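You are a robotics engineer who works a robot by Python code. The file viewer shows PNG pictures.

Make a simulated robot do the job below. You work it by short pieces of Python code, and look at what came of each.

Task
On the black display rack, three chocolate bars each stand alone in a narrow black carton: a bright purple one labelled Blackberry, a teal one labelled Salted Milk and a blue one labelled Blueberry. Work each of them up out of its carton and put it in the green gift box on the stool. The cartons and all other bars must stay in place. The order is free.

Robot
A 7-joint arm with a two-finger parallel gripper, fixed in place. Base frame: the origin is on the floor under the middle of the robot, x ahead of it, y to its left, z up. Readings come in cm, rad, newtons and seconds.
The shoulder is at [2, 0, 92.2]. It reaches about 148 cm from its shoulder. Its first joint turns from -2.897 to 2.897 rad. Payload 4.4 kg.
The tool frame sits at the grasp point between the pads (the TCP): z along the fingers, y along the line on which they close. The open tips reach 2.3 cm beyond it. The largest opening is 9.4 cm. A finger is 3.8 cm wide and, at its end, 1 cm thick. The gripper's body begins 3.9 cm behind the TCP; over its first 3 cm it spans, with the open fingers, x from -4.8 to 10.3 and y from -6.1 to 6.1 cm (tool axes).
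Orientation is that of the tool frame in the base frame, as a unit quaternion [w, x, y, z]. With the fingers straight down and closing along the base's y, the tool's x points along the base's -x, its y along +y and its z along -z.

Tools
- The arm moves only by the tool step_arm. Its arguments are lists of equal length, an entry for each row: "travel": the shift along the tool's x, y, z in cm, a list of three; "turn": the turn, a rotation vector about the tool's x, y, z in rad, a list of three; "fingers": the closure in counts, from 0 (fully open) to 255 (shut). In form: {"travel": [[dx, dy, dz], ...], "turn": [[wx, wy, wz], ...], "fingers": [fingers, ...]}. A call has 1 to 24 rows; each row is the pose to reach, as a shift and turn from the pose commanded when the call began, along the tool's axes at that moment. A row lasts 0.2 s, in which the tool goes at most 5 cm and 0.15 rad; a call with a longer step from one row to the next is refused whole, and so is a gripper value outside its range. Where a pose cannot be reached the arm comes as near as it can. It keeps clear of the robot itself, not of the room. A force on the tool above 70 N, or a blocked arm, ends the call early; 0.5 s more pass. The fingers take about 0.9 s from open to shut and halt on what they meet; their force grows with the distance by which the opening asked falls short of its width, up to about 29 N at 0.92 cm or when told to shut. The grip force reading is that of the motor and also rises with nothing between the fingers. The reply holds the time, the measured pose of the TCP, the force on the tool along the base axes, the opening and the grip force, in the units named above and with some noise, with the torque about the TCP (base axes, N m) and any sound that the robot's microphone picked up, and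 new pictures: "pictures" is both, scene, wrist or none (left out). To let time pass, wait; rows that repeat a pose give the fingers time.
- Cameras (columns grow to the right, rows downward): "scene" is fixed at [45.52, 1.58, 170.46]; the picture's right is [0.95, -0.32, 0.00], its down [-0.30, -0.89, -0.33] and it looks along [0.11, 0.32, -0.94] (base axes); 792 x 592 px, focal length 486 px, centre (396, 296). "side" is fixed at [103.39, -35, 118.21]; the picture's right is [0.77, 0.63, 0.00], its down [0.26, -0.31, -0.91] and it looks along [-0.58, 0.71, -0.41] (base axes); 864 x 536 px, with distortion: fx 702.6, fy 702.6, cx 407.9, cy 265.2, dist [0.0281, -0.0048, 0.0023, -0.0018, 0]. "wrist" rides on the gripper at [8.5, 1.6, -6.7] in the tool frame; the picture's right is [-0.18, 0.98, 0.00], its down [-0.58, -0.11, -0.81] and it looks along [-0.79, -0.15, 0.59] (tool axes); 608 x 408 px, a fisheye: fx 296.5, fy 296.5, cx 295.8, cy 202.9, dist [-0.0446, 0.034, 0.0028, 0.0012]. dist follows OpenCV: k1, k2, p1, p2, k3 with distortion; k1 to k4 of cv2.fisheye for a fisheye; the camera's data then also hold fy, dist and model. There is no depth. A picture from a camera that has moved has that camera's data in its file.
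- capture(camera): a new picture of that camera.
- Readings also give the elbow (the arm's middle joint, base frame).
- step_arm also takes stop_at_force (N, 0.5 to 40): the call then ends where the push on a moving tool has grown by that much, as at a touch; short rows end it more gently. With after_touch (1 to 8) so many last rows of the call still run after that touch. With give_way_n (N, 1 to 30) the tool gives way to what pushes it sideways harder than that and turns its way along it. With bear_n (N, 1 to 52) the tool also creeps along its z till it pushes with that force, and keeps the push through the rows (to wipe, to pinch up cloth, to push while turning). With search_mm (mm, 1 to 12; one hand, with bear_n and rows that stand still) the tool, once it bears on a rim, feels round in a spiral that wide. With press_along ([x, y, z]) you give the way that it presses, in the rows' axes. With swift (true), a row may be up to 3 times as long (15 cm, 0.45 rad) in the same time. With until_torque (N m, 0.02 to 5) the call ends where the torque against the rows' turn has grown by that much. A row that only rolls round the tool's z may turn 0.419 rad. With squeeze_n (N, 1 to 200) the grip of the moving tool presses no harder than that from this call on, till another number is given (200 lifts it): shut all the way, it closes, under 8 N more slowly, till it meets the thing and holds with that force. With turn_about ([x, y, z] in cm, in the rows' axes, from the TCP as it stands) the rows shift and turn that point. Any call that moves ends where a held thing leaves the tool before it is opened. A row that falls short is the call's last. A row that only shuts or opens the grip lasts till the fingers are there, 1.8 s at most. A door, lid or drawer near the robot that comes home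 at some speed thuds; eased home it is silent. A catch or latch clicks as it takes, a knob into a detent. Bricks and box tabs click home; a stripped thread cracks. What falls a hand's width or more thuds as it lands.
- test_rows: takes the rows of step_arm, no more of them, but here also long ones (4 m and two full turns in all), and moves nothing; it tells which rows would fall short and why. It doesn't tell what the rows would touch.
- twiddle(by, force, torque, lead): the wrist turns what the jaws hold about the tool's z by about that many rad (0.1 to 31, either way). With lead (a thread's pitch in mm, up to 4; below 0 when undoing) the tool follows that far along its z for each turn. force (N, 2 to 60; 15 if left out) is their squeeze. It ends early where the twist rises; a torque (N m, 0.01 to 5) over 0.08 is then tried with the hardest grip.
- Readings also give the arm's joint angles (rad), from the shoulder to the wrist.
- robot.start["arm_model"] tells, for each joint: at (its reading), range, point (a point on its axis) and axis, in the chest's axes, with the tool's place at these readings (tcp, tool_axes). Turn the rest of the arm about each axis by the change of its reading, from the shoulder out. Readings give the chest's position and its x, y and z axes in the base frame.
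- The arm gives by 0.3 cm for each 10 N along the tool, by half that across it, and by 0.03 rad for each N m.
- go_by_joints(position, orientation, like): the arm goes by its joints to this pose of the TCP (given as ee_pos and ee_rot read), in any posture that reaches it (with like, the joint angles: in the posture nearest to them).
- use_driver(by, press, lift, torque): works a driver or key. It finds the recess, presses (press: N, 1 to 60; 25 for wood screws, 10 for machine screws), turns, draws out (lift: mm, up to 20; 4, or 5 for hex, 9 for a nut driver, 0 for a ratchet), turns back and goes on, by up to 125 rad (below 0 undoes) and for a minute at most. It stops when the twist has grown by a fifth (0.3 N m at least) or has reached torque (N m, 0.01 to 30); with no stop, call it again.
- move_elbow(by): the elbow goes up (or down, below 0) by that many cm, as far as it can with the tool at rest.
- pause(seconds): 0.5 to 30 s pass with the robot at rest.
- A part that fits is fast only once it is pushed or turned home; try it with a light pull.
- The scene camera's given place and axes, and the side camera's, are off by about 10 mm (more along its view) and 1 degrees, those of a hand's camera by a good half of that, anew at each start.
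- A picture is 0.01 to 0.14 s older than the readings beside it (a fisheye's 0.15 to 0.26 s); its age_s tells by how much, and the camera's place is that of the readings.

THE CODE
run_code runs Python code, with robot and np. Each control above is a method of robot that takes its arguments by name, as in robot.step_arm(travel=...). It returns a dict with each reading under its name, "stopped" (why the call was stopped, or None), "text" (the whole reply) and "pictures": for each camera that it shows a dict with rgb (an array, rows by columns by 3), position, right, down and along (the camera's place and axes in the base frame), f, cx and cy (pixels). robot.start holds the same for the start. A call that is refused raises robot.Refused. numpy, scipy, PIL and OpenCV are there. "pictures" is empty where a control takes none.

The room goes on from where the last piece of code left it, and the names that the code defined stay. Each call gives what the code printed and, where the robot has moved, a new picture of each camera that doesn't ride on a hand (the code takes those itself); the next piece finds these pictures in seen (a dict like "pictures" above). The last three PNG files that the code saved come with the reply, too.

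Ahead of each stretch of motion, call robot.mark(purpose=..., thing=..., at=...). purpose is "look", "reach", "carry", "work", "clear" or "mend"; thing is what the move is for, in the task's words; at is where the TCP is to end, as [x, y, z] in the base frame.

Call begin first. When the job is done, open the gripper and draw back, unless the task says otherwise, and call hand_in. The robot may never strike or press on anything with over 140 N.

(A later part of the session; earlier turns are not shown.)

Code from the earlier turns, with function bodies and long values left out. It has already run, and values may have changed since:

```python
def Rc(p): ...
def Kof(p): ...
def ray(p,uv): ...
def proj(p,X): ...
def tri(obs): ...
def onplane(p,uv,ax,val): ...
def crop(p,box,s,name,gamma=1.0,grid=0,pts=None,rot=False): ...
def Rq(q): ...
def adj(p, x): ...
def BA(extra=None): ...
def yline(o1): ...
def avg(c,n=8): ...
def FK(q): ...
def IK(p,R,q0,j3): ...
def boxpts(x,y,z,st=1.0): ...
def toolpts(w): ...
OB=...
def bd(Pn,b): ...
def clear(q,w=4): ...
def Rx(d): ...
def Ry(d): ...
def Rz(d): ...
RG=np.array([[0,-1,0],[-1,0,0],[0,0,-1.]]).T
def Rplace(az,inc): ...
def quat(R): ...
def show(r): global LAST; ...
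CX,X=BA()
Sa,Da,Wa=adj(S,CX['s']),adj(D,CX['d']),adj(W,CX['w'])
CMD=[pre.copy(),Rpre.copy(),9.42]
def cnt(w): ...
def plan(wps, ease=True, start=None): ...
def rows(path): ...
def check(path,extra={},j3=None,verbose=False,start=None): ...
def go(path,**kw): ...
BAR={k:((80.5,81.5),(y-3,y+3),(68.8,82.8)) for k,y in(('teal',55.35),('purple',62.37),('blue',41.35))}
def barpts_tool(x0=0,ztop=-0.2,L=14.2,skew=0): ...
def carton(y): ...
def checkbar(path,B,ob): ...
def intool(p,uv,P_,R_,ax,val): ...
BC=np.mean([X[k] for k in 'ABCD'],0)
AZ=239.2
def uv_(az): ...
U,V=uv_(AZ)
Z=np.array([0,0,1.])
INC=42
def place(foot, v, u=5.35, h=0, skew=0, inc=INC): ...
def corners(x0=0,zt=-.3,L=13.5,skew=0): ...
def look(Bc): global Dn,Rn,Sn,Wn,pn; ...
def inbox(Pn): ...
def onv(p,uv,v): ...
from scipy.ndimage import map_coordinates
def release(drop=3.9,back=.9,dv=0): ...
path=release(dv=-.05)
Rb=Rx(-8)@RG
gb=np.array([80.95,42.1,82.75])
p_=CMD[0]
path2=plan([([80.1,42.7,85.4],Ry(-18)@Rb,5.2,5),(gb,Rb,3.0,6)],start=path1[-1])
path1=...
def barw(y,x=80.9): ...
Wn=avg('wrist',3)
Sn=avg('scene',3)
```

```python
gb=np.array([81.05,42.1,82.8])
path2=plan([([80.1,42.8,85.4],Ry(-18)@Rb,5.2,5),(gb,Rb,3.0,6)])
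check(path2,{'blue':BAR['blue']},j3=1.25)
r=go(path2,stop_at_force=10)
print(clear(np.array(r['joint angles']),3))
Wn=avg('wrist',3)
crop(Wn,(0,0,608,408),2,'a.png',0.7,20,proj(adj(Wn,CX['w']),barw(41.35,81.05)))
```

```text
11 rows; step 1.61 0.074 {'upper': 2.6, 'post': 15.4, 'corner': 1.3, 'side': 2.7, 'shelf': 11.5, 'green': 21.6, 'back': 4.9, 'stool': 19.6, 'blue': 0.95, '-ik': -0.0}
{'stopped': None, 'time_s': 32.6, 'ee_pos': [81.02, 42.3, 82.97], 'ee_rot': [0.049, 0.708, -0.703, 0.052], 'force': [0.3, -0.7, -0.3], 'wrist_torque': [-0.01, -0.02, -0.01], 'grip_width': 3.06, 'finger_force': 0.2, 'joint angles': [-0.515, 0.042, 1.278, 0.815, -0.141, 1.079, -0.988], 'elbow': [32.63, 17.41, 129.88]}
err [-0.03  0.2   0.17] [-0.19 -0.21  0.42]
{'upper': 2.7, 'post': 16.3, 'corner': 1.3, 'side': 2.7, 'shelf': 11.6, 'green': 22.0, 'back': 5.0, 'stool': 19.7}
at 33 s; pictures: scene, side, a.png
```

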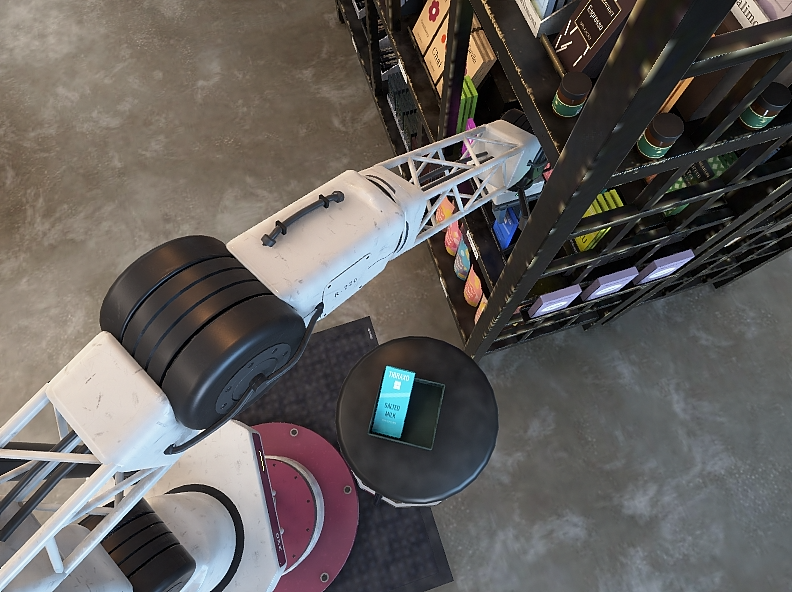

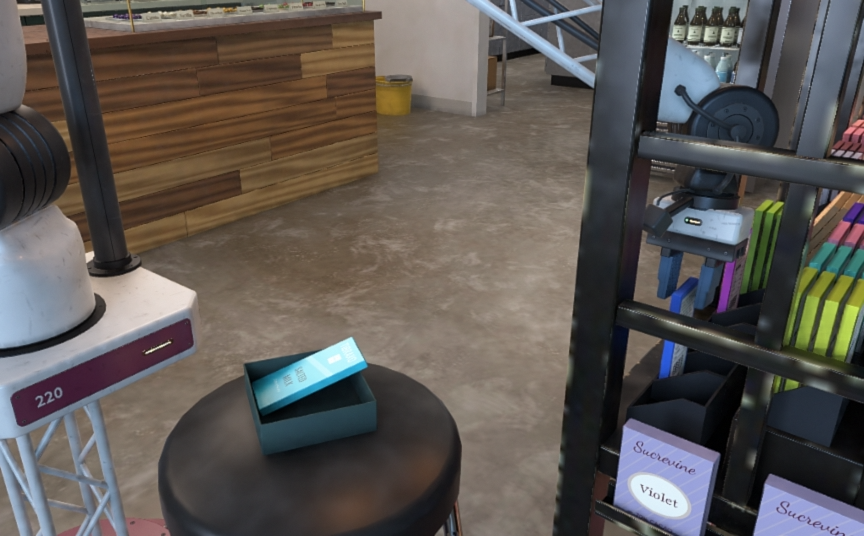

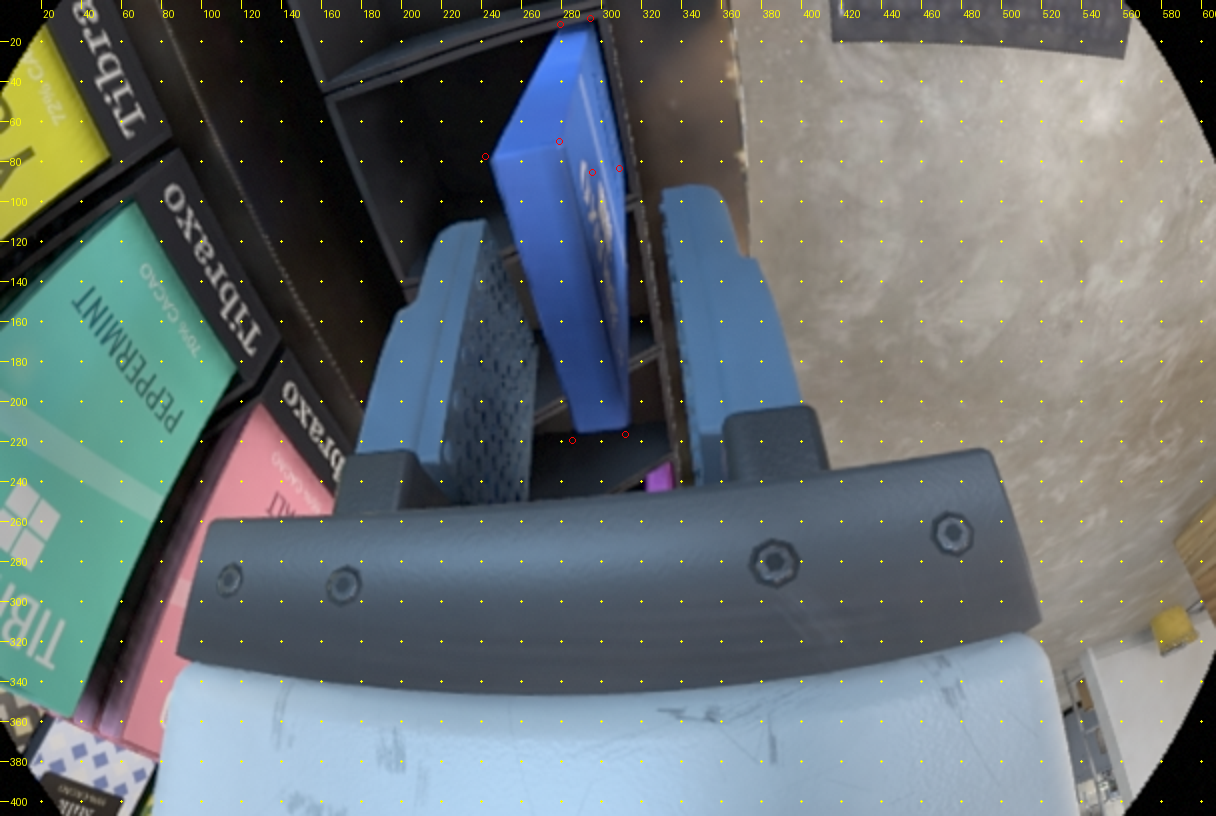

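```python
r=go([(CMD[0],CMD[1],0.0)],squeeze_n=15)
pg=np.array(r['ee_pos']);Rg=Rq(r['ee_rot'])
Bblue=(barw(41.35,pg[0])-pg)@Rg;Rg_blue=Rg;print(Bblue)
if 0.8<r['grip_width']<1.3:
    robot.mark(purpose='work',thing='blue Blueberry bar, up out of its carton',at=[78.1,42.3,86.9])
    lift=plan([([80.3,42.25,84.3],Ry(-6.5)@Rb,0,3),([78.1,42.35,86.9],Ry(-16)@Rb,0,4)])
    m=check(lift)
    if m['upper']>2:
        r=go(lift,stop_at_force=8)
        Wn=avg('wrist',3);Dn=avg('side',3)
        crop(Wn,(0,0,608,408),2,'a.png',0.6,20)
        crop(Dn,(620,170,790,430),5,'b.png',0.6,10,proj(Da,Bblue@Rq(r['ee_rot']).T+r['ee_pos']))
```

```text
{'stopped': None, 'time_s': 34.2, 'ee_pos': [81.02, 42.3, 82.97], 'ee_rot': [0.049, 0.708, -0.703, 0.052], 'force': [-0.3, -0.3, 0.1], 'wrist_torque': [0.0, 0.0, 0.03], 'grip_width': 1.08, 'finger_force': 14.7, 'joint angles': [-0.515, 0.042, 1.278, 0.815, -0.141, 1.079, -0.988], 'elbow': [32.63, 17.41, 129.88]}
err [-0.03  0.2   0.17] [-0.19 -0.21  0.42]
[[-2.05 -0.54 -0.12]
 [ 3.89 -0.5   0.73]
 [-2.06  0.52 -0.13]
 [ 3.88  0.56  0.73]
 [-3.97 -0.49 13.24]
 [ 1.97 -0.45 14.1 ]
 [-3.98  0.57 13.24]
 [ 1.96  0.61 14.09]]
7 rows; step 1.13 0.055 {'upper': 2.8, 'post': 15.8, 'corner': 1.3, 'side': 2.7, 'shelf': 11.7, 'green': 22.1, 'back': 5.1, 'stool': 20.3, '-ik': -0.0}
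{'stopped': None, 'time_s': 36.9, 'ee_pos': [78.05, 42.56, 87.02], 'ee_rot': [0.051, -0.694, 0.703, -0.147], 'force': [0.1, -0.4, -0.8], 'wrist_torque': [0.01, 0.01, 0.0], 'grip_width': 1.08, 'finger_force': 15.0, 'joint angles': [-0.564, -0.155, 1.386, 0.89, -0.346, 0.883, -0.791], 'elbow': [25.97, 14.78, 132.46]}
err [-0.05  0.21  0.12] [ 0.08 -0.11  0.41]
at 37 s; pictures: scene, side, a.png, b.png
```

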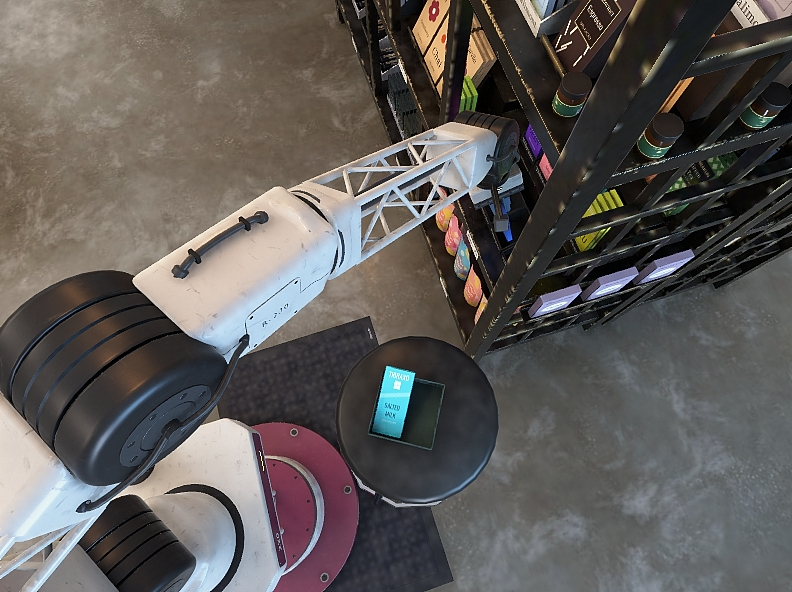

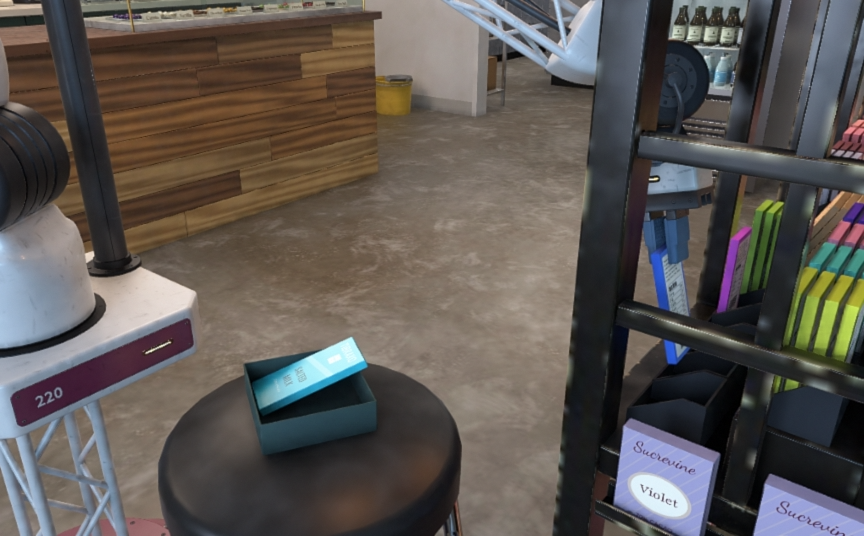

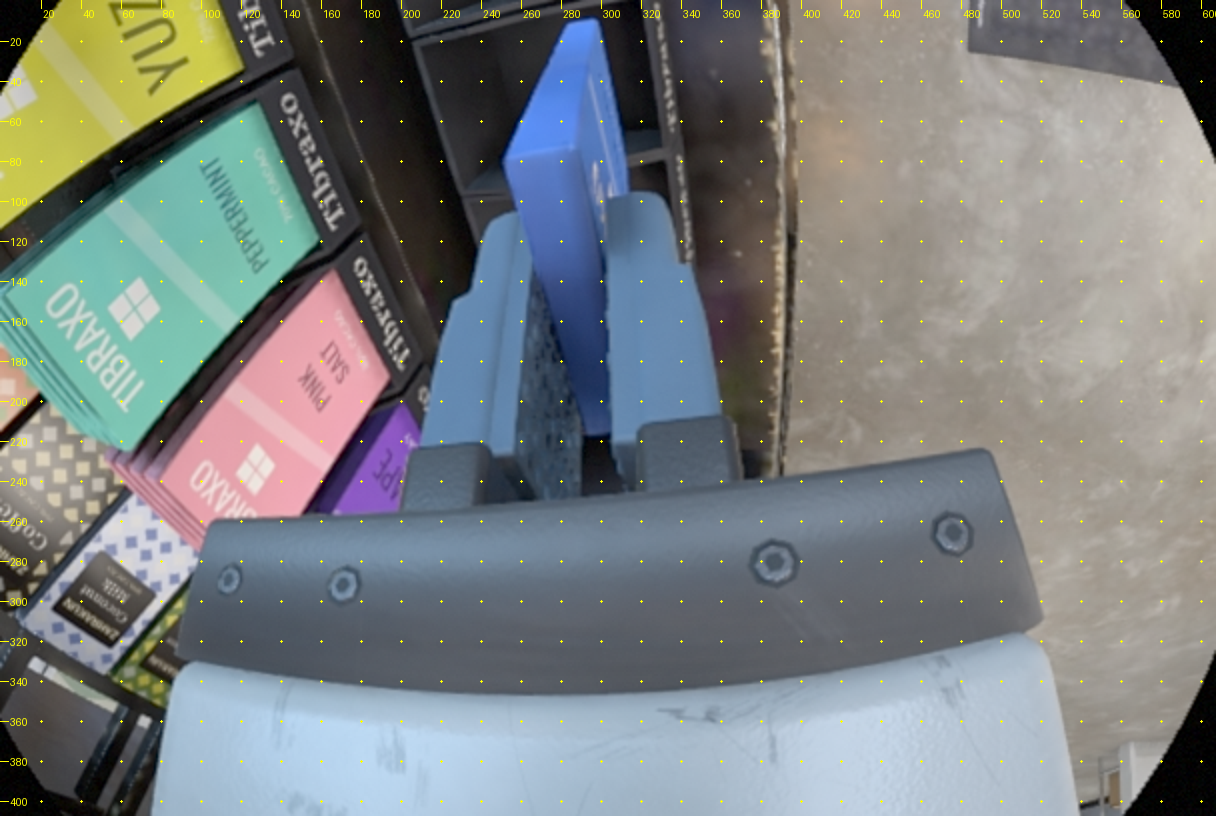

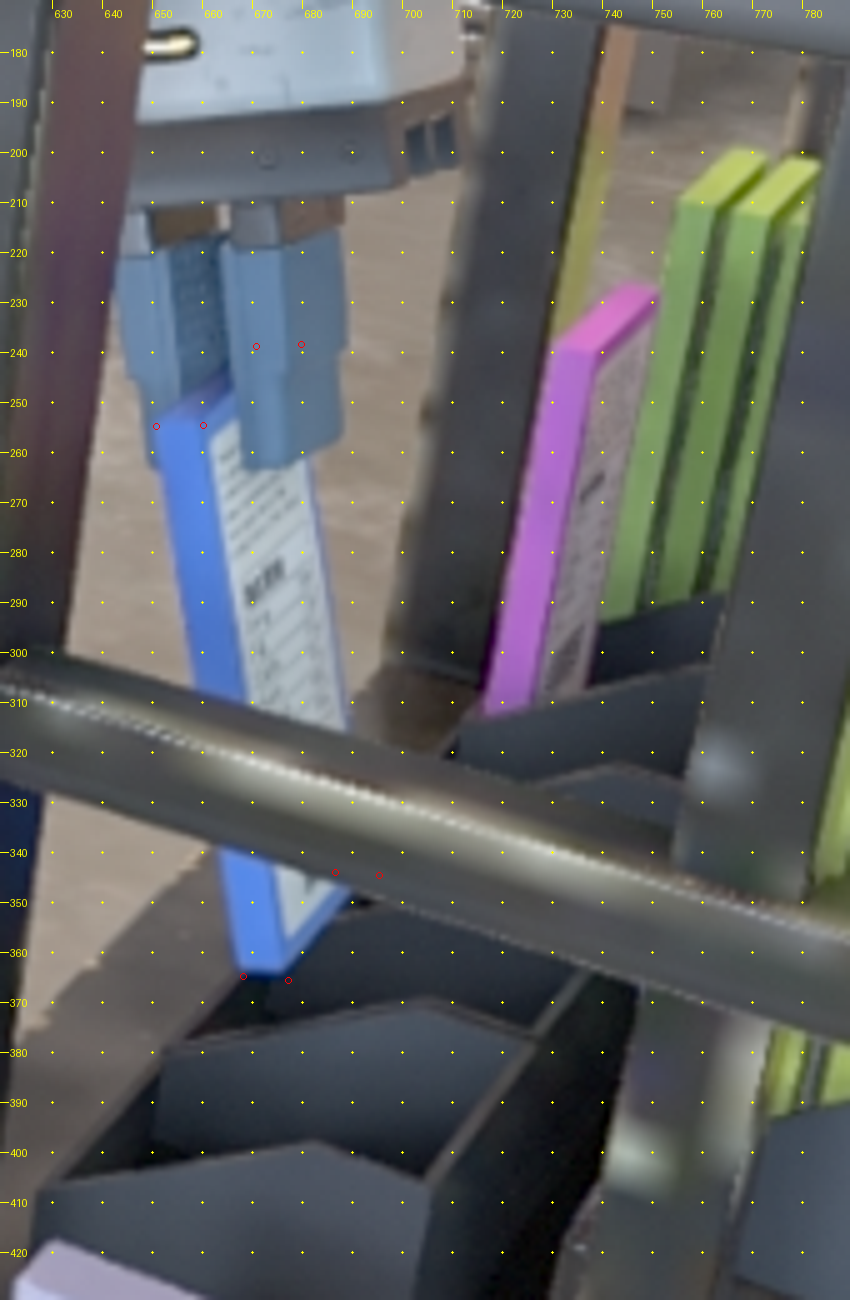

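```python
skb=-8.2;Bblue=corners(.92,.3,13.5,skb);footb=Bblue[4:6].mean(0);print(footb)
pp,Rp=place(footb,3.1,4.0,5.2,skb)
path=plan([([70,43,88.0],Ry(-13)@Rb,0,6),([58.5,30,88.5],Rplace(205,77)@Ry(-skb),0,8),(pp,Rp,0,10)])
m=check(path)
Bt=barpts_tool(.92,.3,13.5,skb)
print(min(bd(Bt@b.T+a,OB['corner']) for a,b,c in path))
if m['corner']>1.4:
    robot.mark(purpose='carry',thing='blue Blueberry bar to the green gift box',at=place(footb,3.15,5.35,.45,skb)[0].round(1).tolist())
    print([clear(IK(a,b,np.array(LAST['joint angles']),1.42)[0],1)['corner'] for a,b,c in path])
    r=go(path)
    Q=look(Bblue);print(inbox(Q[:8]),proj(Da,Q[:8]),proj(Sa,Q[:8]))
```

```text
[-1.01 -0.53 13.66]
24 rows; step 2.64 0.113 {'upper': 4.4, 'post': 16.1, 'corner': 1.6, 'side': 3.0, 'shelf': 15.3, 'green': 22.7, 'back': 9.5, 'stool': 12.1, '-ik': -0.0}
7.445367871644514
[1.6, 1.7, 2.3, 3.7, 5.3, 6.7, 7.7, 8.6, 9.1, 8.8, 8.8, 9.1, 8.5, 8.2, 8.1, 8.1, 8.2, 8.4, 8.7, 9.1, 9.5, 9.9, 10.3, 10.4]
{'stopped': None, 'time_s': 42.0, 'ee_pos': [54.07, 15.22, 83.47], 'ee_rot': [0.406, 0.888, -0.214, -0.043], 'force': [0.0, 0.4, -0.4], 'wrist_torque': [0.08, -0.02, -0.04], 'grip_width': 1.08, 'finger_force': 15.2, 'joint angles': [-0.454, -0.412, 1.391, 1.424, -0.553, 1.438, -1.936], 'elbow': [17.41, 7.71, 138.21]}
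err [ 0.01 -0.01  0.23] [ 0.29 -0.25  0.11]
[[-6.03  0.12 14.46]
 [-6.04  6.12 14.47]
 [-5.32  0.12 15.25]
 [-5.33  6.12 15.25]
 [ 3.94  0.15  5.36]
 [ 3.93  6.15  5.37]
 [ 4.65  0.15  6.15]
 [ 4.64  6.15  6.16]] [[353.52 292.08]
 [368.95 315.28]
 [347.09 286.85]
 [362.19 309.85]
 [272.49 378.  ]
 [282.21 407.03]
 [265.55 373.38]
 [274.86 402.29]] [[414.9  369.67]
 [447.41 377.11]
 [414.15 372.75]
 [447.01 380.29]
 [402.72 428.35]
 [433.24 435.67]
 [401.88 431.85]
 [432.71 439.27]]
at 42 s; pictures: scene, side, a.png, b.png, c.png
```

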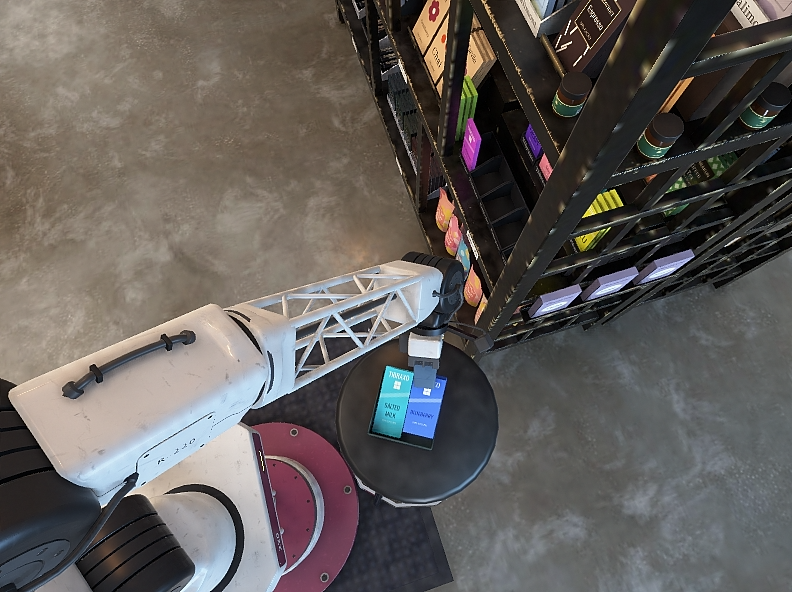

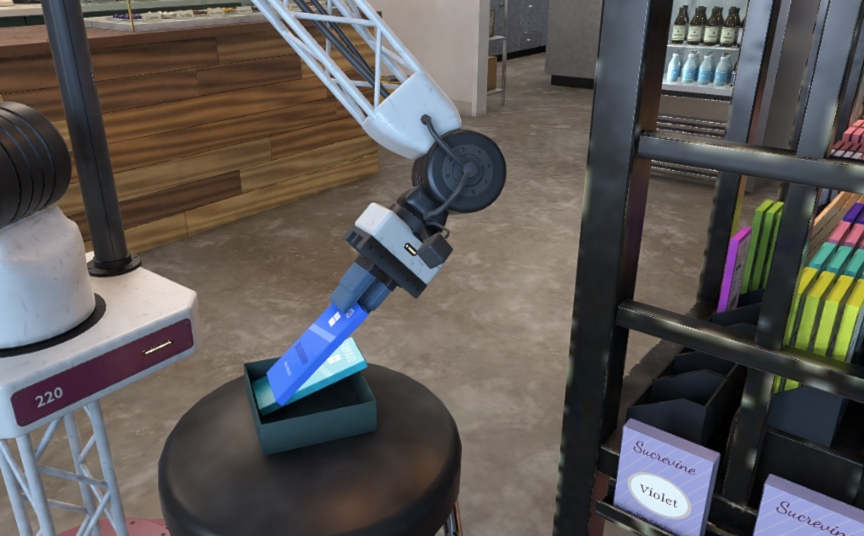

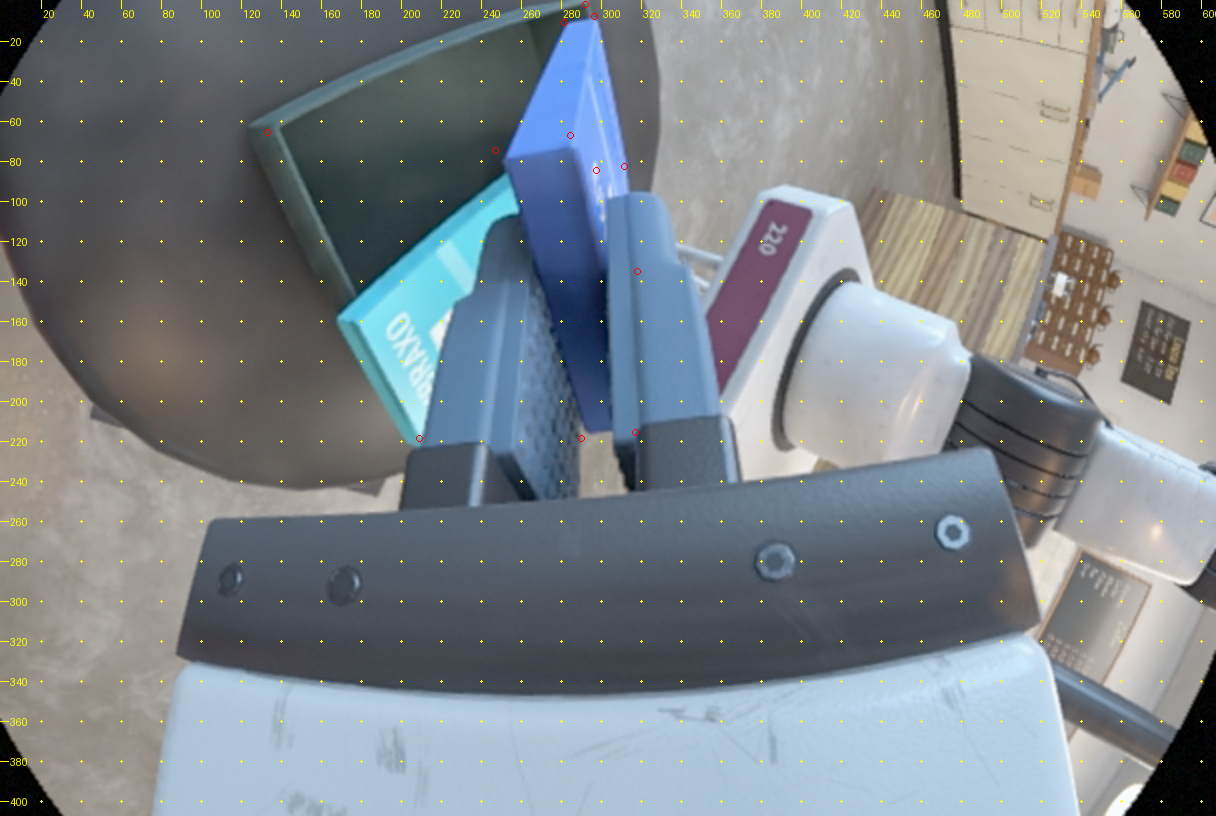

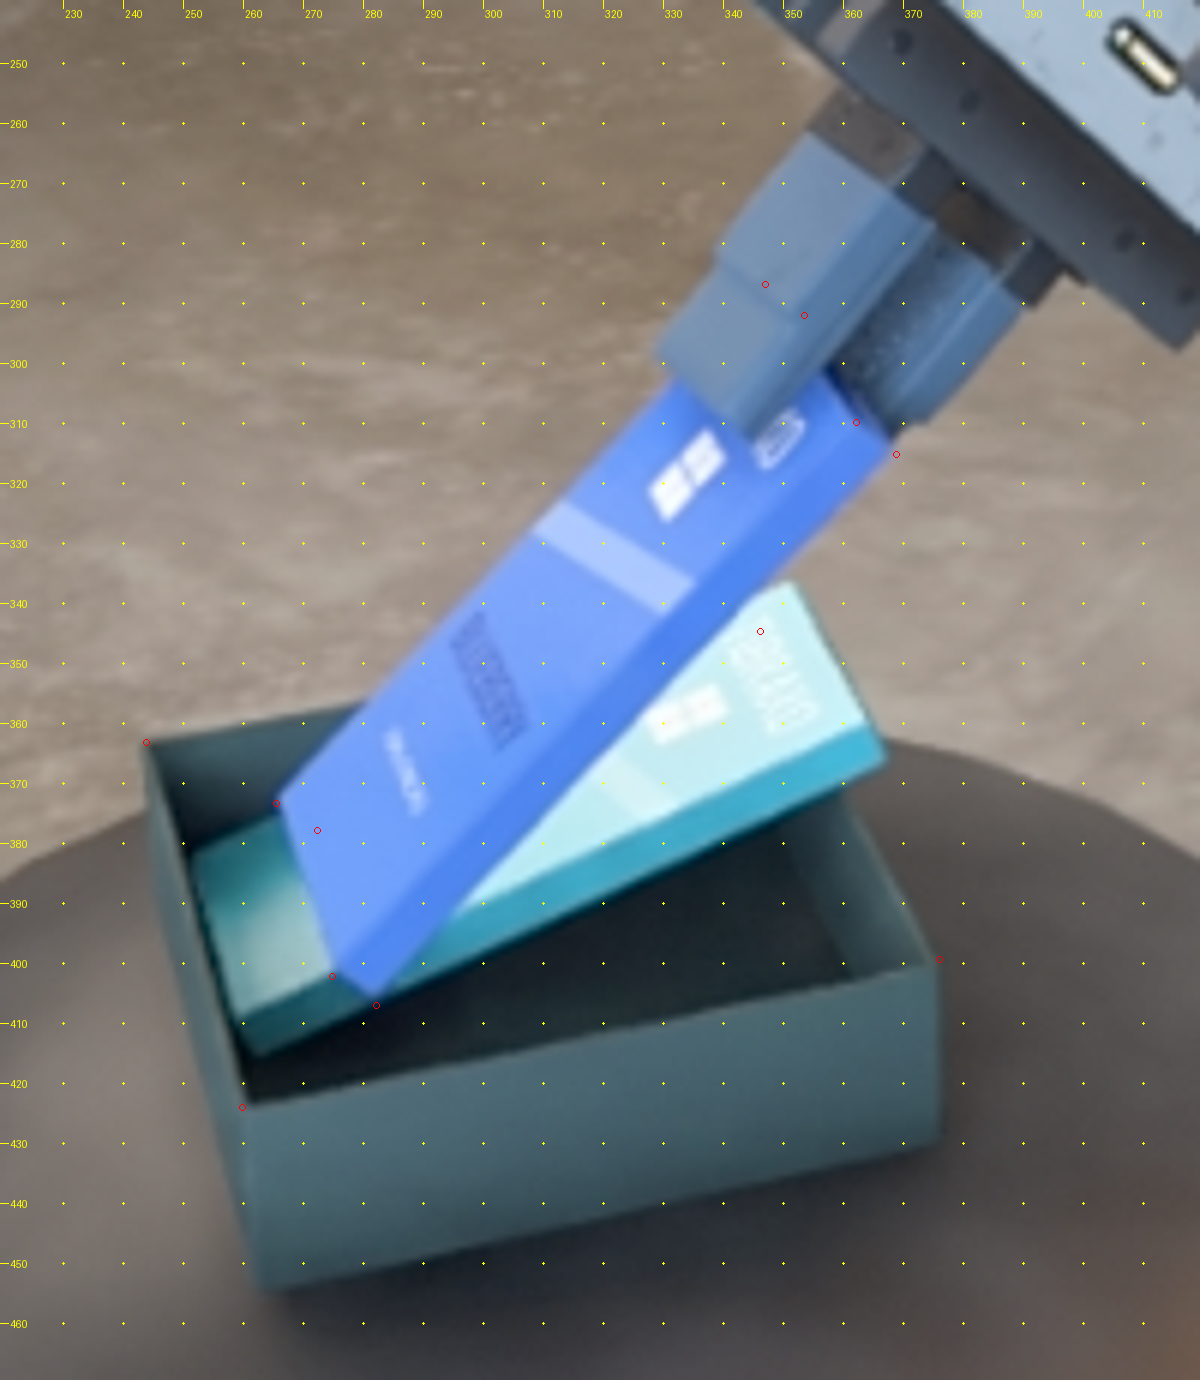

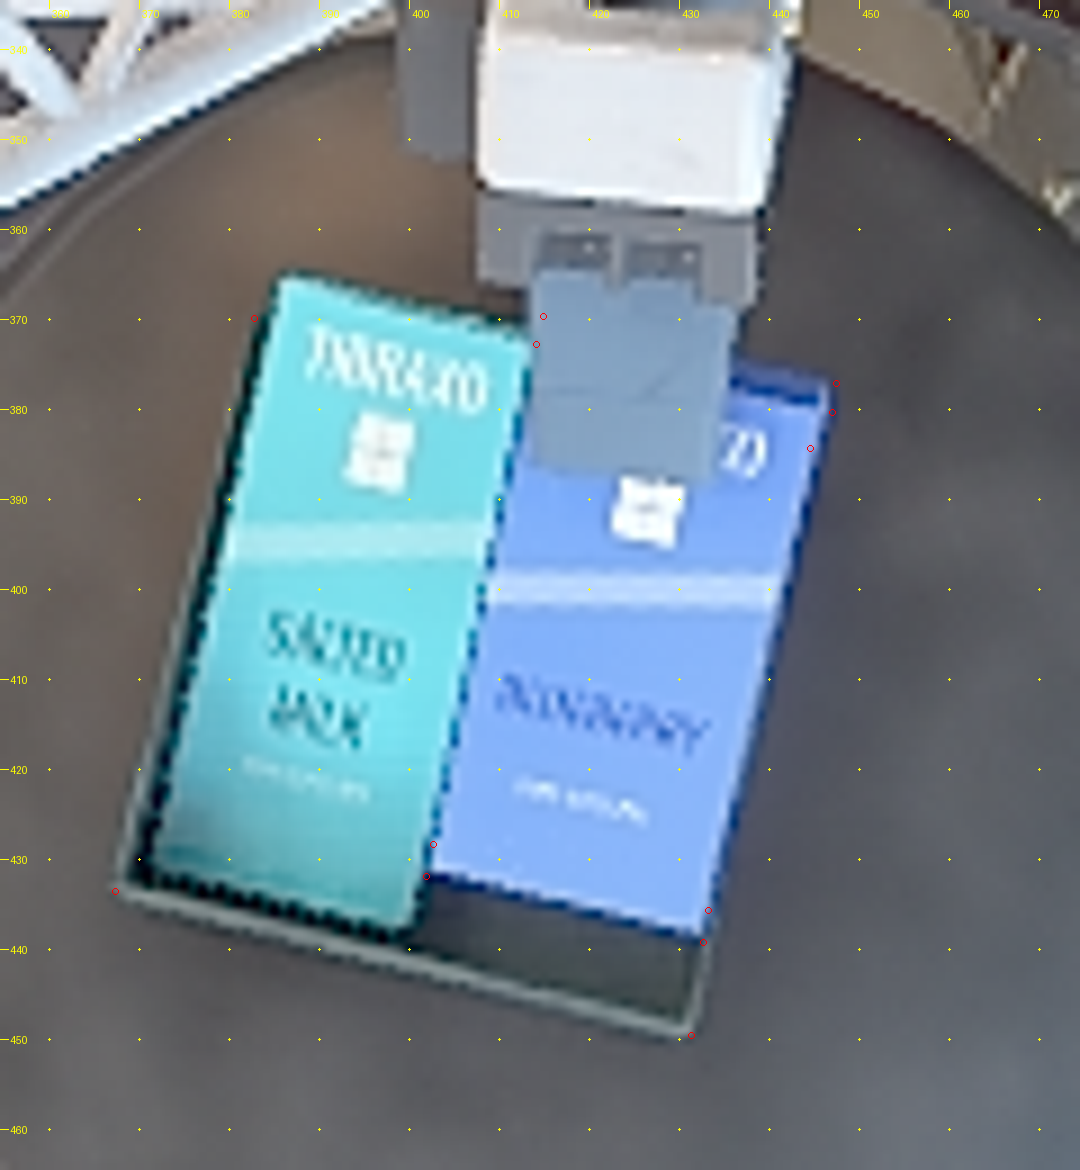

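```python
for s,d in(((401.8,431.3),(265.7,372)),((432.8,438.7),(274.8,400.7)),((446.5,379.7),(361.5,308.5))):
    t=tri([(Sa,s),(Da,d)]);print(inbox(t[0]),t[1])
def prof(img,ch,us,hf,vs):
    return np.array([np.mean([map_coordinates(img['rgb'][:,:,ch],proj(Sa,BC+U*u+V*v+Z*hf(u))[:,::-1].T,order=1)[0] for u in us]) for v in vs]).round()
hb=lambda u:6.3+(4.6-u)*.905
ht=lambda u:1.5+(5.75-u)*.305
for us in(np.linspace(1.5,4,20),np.linspace(-4.5,-2,20)):
    vs=np.arange(5.7,6.65,.1);print(vs,prof(Sn,2,us,hb,vs))
vs=np.arange(-.4,.65,.1);print(vs,prof(Sn,2,np.linspace(1.5,4,20),hb,vs))
Wna=adj(Wn,CX['w'])
print('teal corner by wrist',inbox(onplane(Wna,(173,160),2,68.5+5.4)),'box B',inbox(onplane(Wna,(133,62),2,72.45)))
crop(Wn,(100,0,300,230),5,'a.png',0.6,10)
```

```text
[4.59 0.11 6.3 ] [0.03, 0.03]
[4.59 6.13 6.34] [0.04, 0.04]
[-5.34  5.99 15.37] [0.05, 0.05]
[5.7 5.8 5.9 6.  6.1 6.2 6.3 6.4 6.5 6.6] [248. 248. 228. 175. 113.  79.  65.  57.  54.  52.]
[5.7 5.8 5.9 6.  6.1 6.2 6.3 6.4 6.5 6.6] [246. 240. 207. 138.  78.  58.  53.  50.  48.  46.]
[-0.4 -0.3 -0.2 -0.1 -0.   0.1  0.2  0.3  0.4  0.5  0.6] [213. 216. 222. 221. 193. 170. 196. 234. 246. 247. 247.]
teal corner by wrist [-7.01  0.38  5.4 ] box B [-6.36  6.6   3.95]
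at 42 s; pictures: a.png
```

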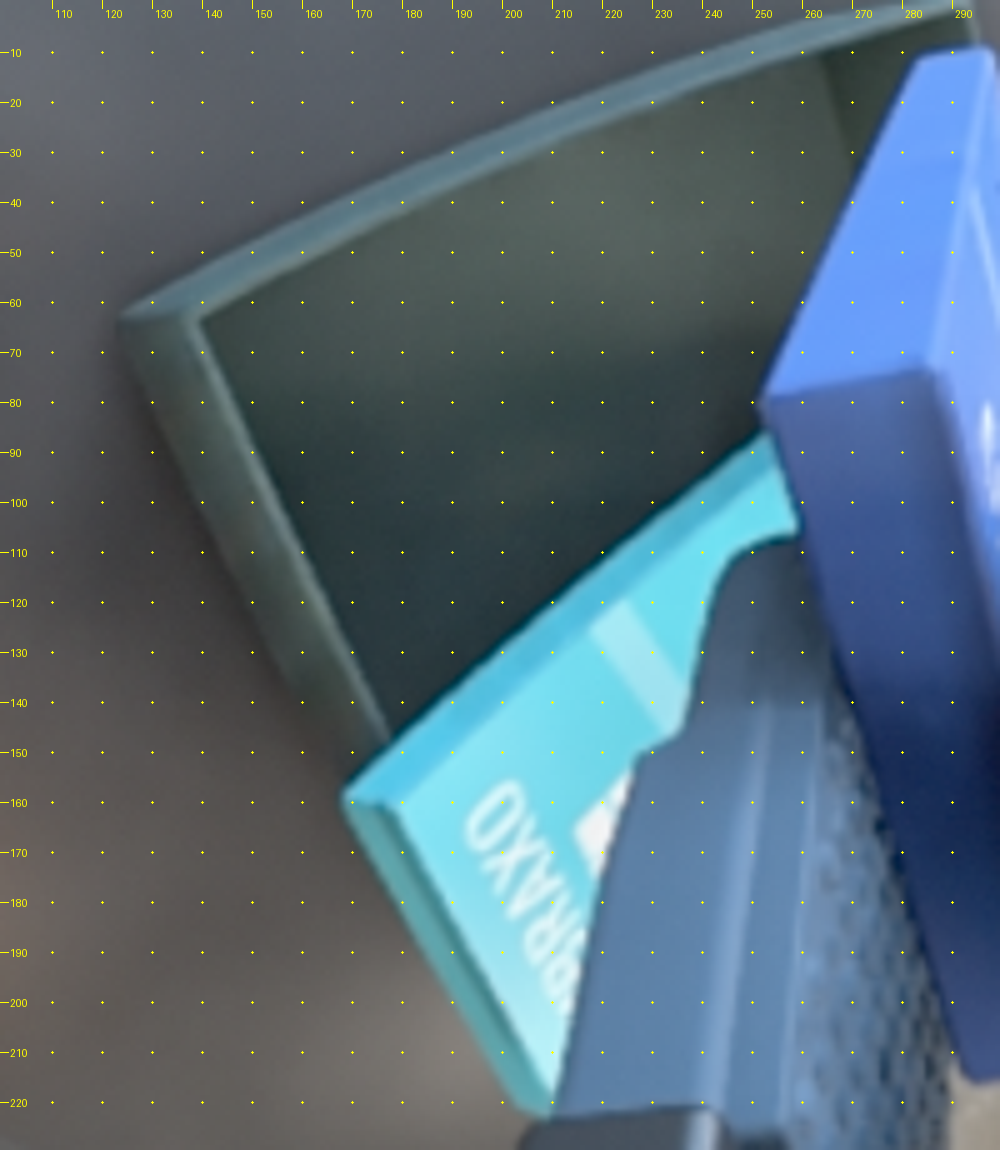

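```python
print(inbox(onplane(Wna,(178,147),2,72.45)),inbox(onplane(Wna,(140,63.5),2,72.45)))
sk2=-7.7
pe,Re=place(footb,3.15,5.38,0.3,sk2);print(inbox(Bblue@Re.T+pe))
path=plan([(*place(footb,2.93,4.4,3.6,sk2),0,3),(*place(footb,3.15,4.9,2.1,sk2),0,3),(pe,Re,0,5)])
r=go(path,stop_at_force=3)
Q=look(Bblue);print(inbox(Q[:8]))
```

```text
[-6.    0.21  3.95] [-6.01  6.31  3.95]
[[-4.67  0.27  9.35]
 [-4.63  6.27  9.32]
 [-3.96  0.27 10.14]
 [-3.92  6.27 10.1 ]
 [ 5.36  0.15  0.32]
 [ 5.4   6.15  0.28]
 [ 6.07  0.15  1.11]
 [ 6.11  6.15  1.07]]
{'stopped': None, 'time_s': 44.6, 'ee_pos': [53.61, 13.84, 78.47], 'ee_rot': [0.406, 0.888, -0.214, -0.043], 'force': [-0.2, 0.7, -1.0], 'wrist_torque': [0.04, 0.06, -0.01], 'grip_width': 1.08, 'finger_force': 15.0, 'joint angles': [-0.44, -0.372, 1.421, 1.426, -0.569, 1.372, -1.904], 'elbow': [19.6, 8.55, 136.42]}
err [ 0.11 -0.12  0.13] [ 0.12 -0.54  0.48]
[[-4.61  0.43  9.46]
 [-4.62  6.43  9.47]
 [-3.9   0.43 10.25]
 [-3.91  6.43 10.25]
 [ 5.36  0.46  0.36]
 [ 5.35  6.46  0.37]
 [ 6.08  0.46  1.15]
 [ 6.06  6.46  1.16]]
at 45 s; pictures: scene, side, a.png, b.png, c.png
```

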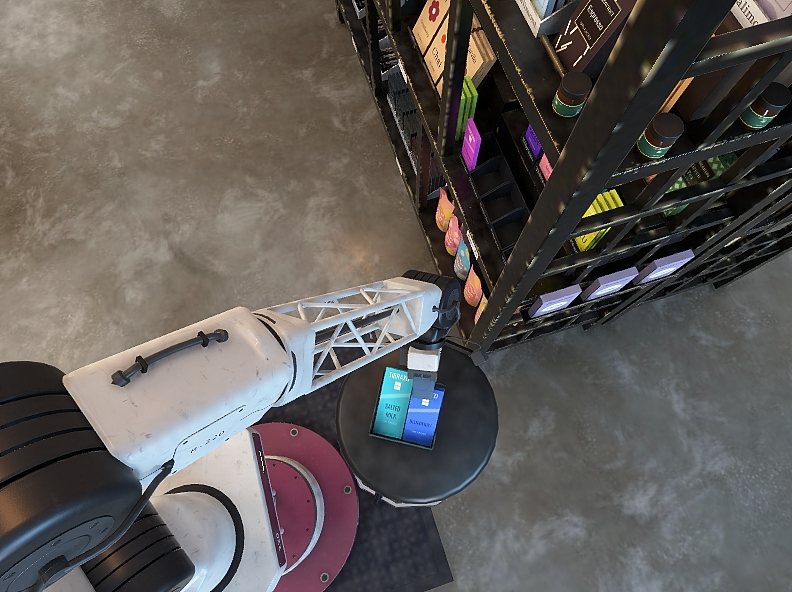

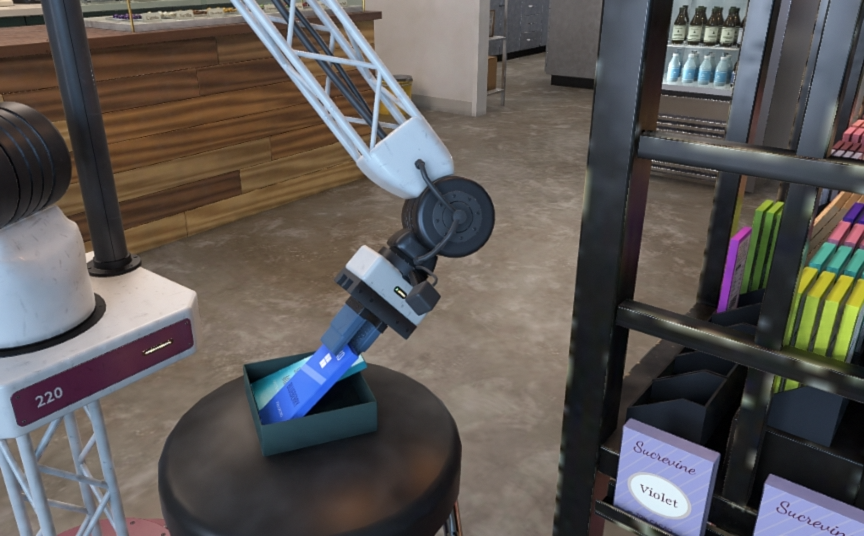

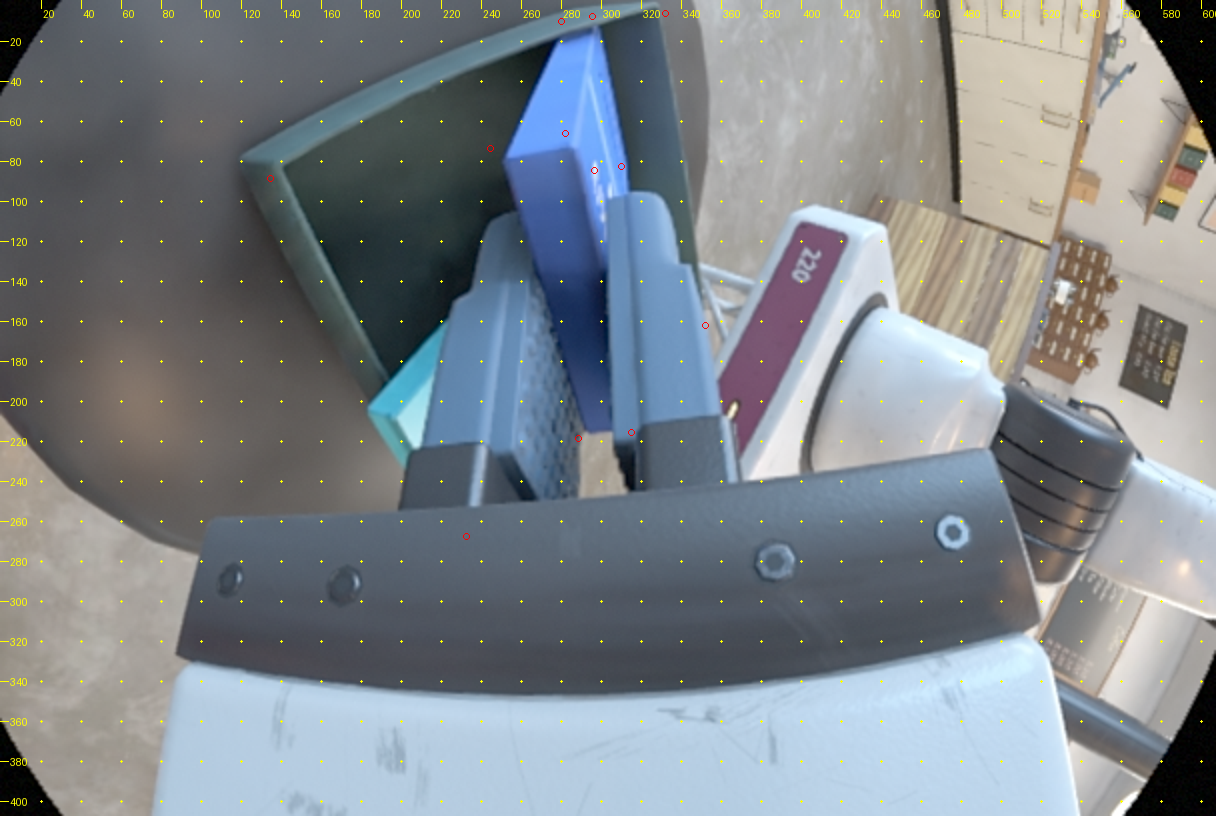

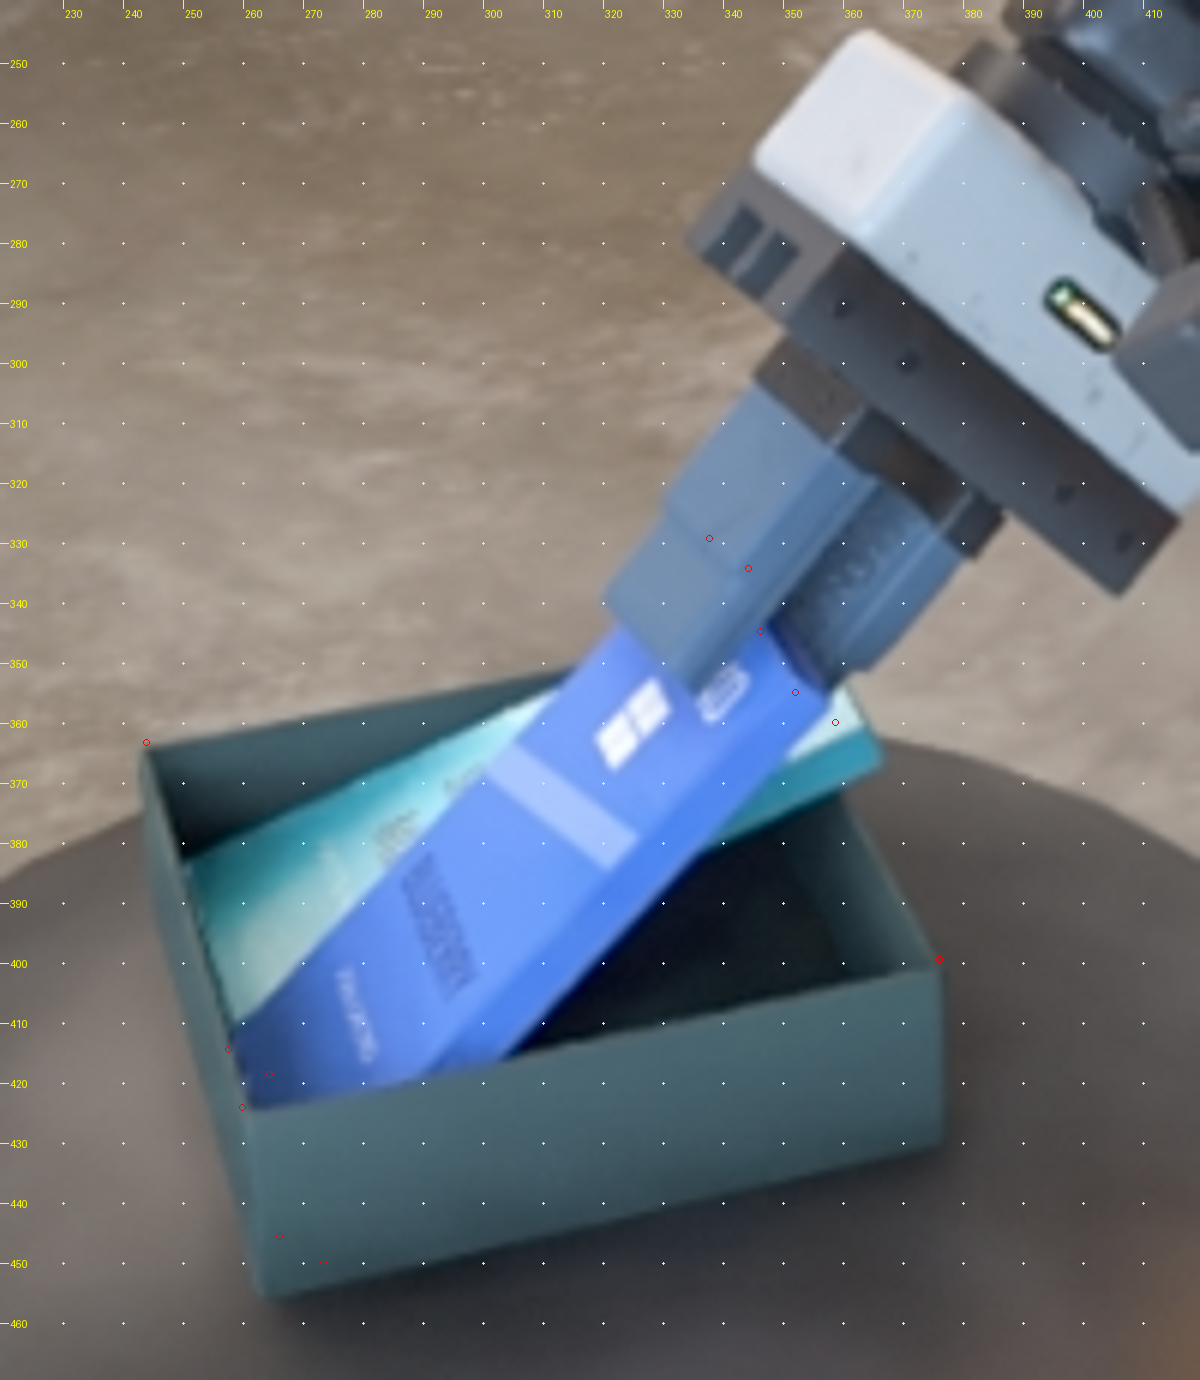

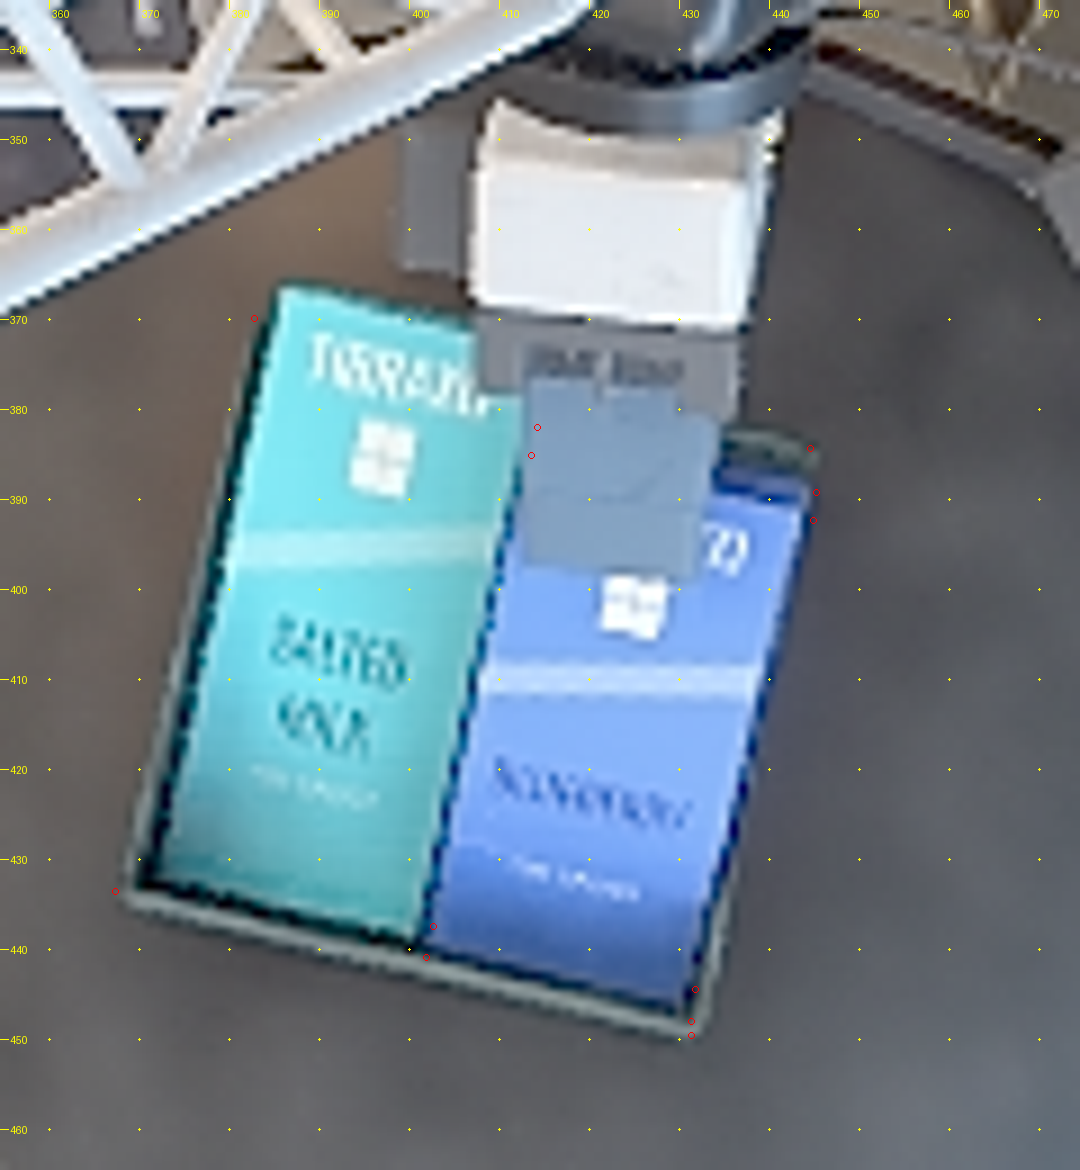

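```python
path=release(3.9,.72,.08)
robot.mark(purpose='clear',thing='blue Blueberry bar, laid in the gift box',at=path[-1][0].round(1).tolist())
check(path)
r=go(path)
Q=look(corners()[:0])
```

```text
13 rows; step 0.9 0 {'upper': 21.5, 'post': 34.3, 'corner': 8.3, 'side': 9.1, 'shelf': 17.0, 'green': 38.8, 'back': 24.1, 'stool': 3.3, '-ik': -0.0}
{'stopped': None, 'time_s': 47.9, 'ee_pos': [55.89, 18.07, 77.14], 'ee_rot': [0.407, 0.887, -0.212, -0.045], 'force': [0.8, -0.2, 0.5], 'wrist_torque': [0.0, 0.01, 0.02], 'grip_width': 5.1, 'finger_force': 0.1, 'joint angles': [-0.482, -0.283, 1.417, 1.335, -0.539, 1.393, -1.888], 'elbow': [22.65, 10.96, 134.38]}
err [-0.15 -0.    0.1 ] [ 0.03 -0.21  0.57]
at 48 s; pictures: scene, side, a.png, b.png, c.png
```

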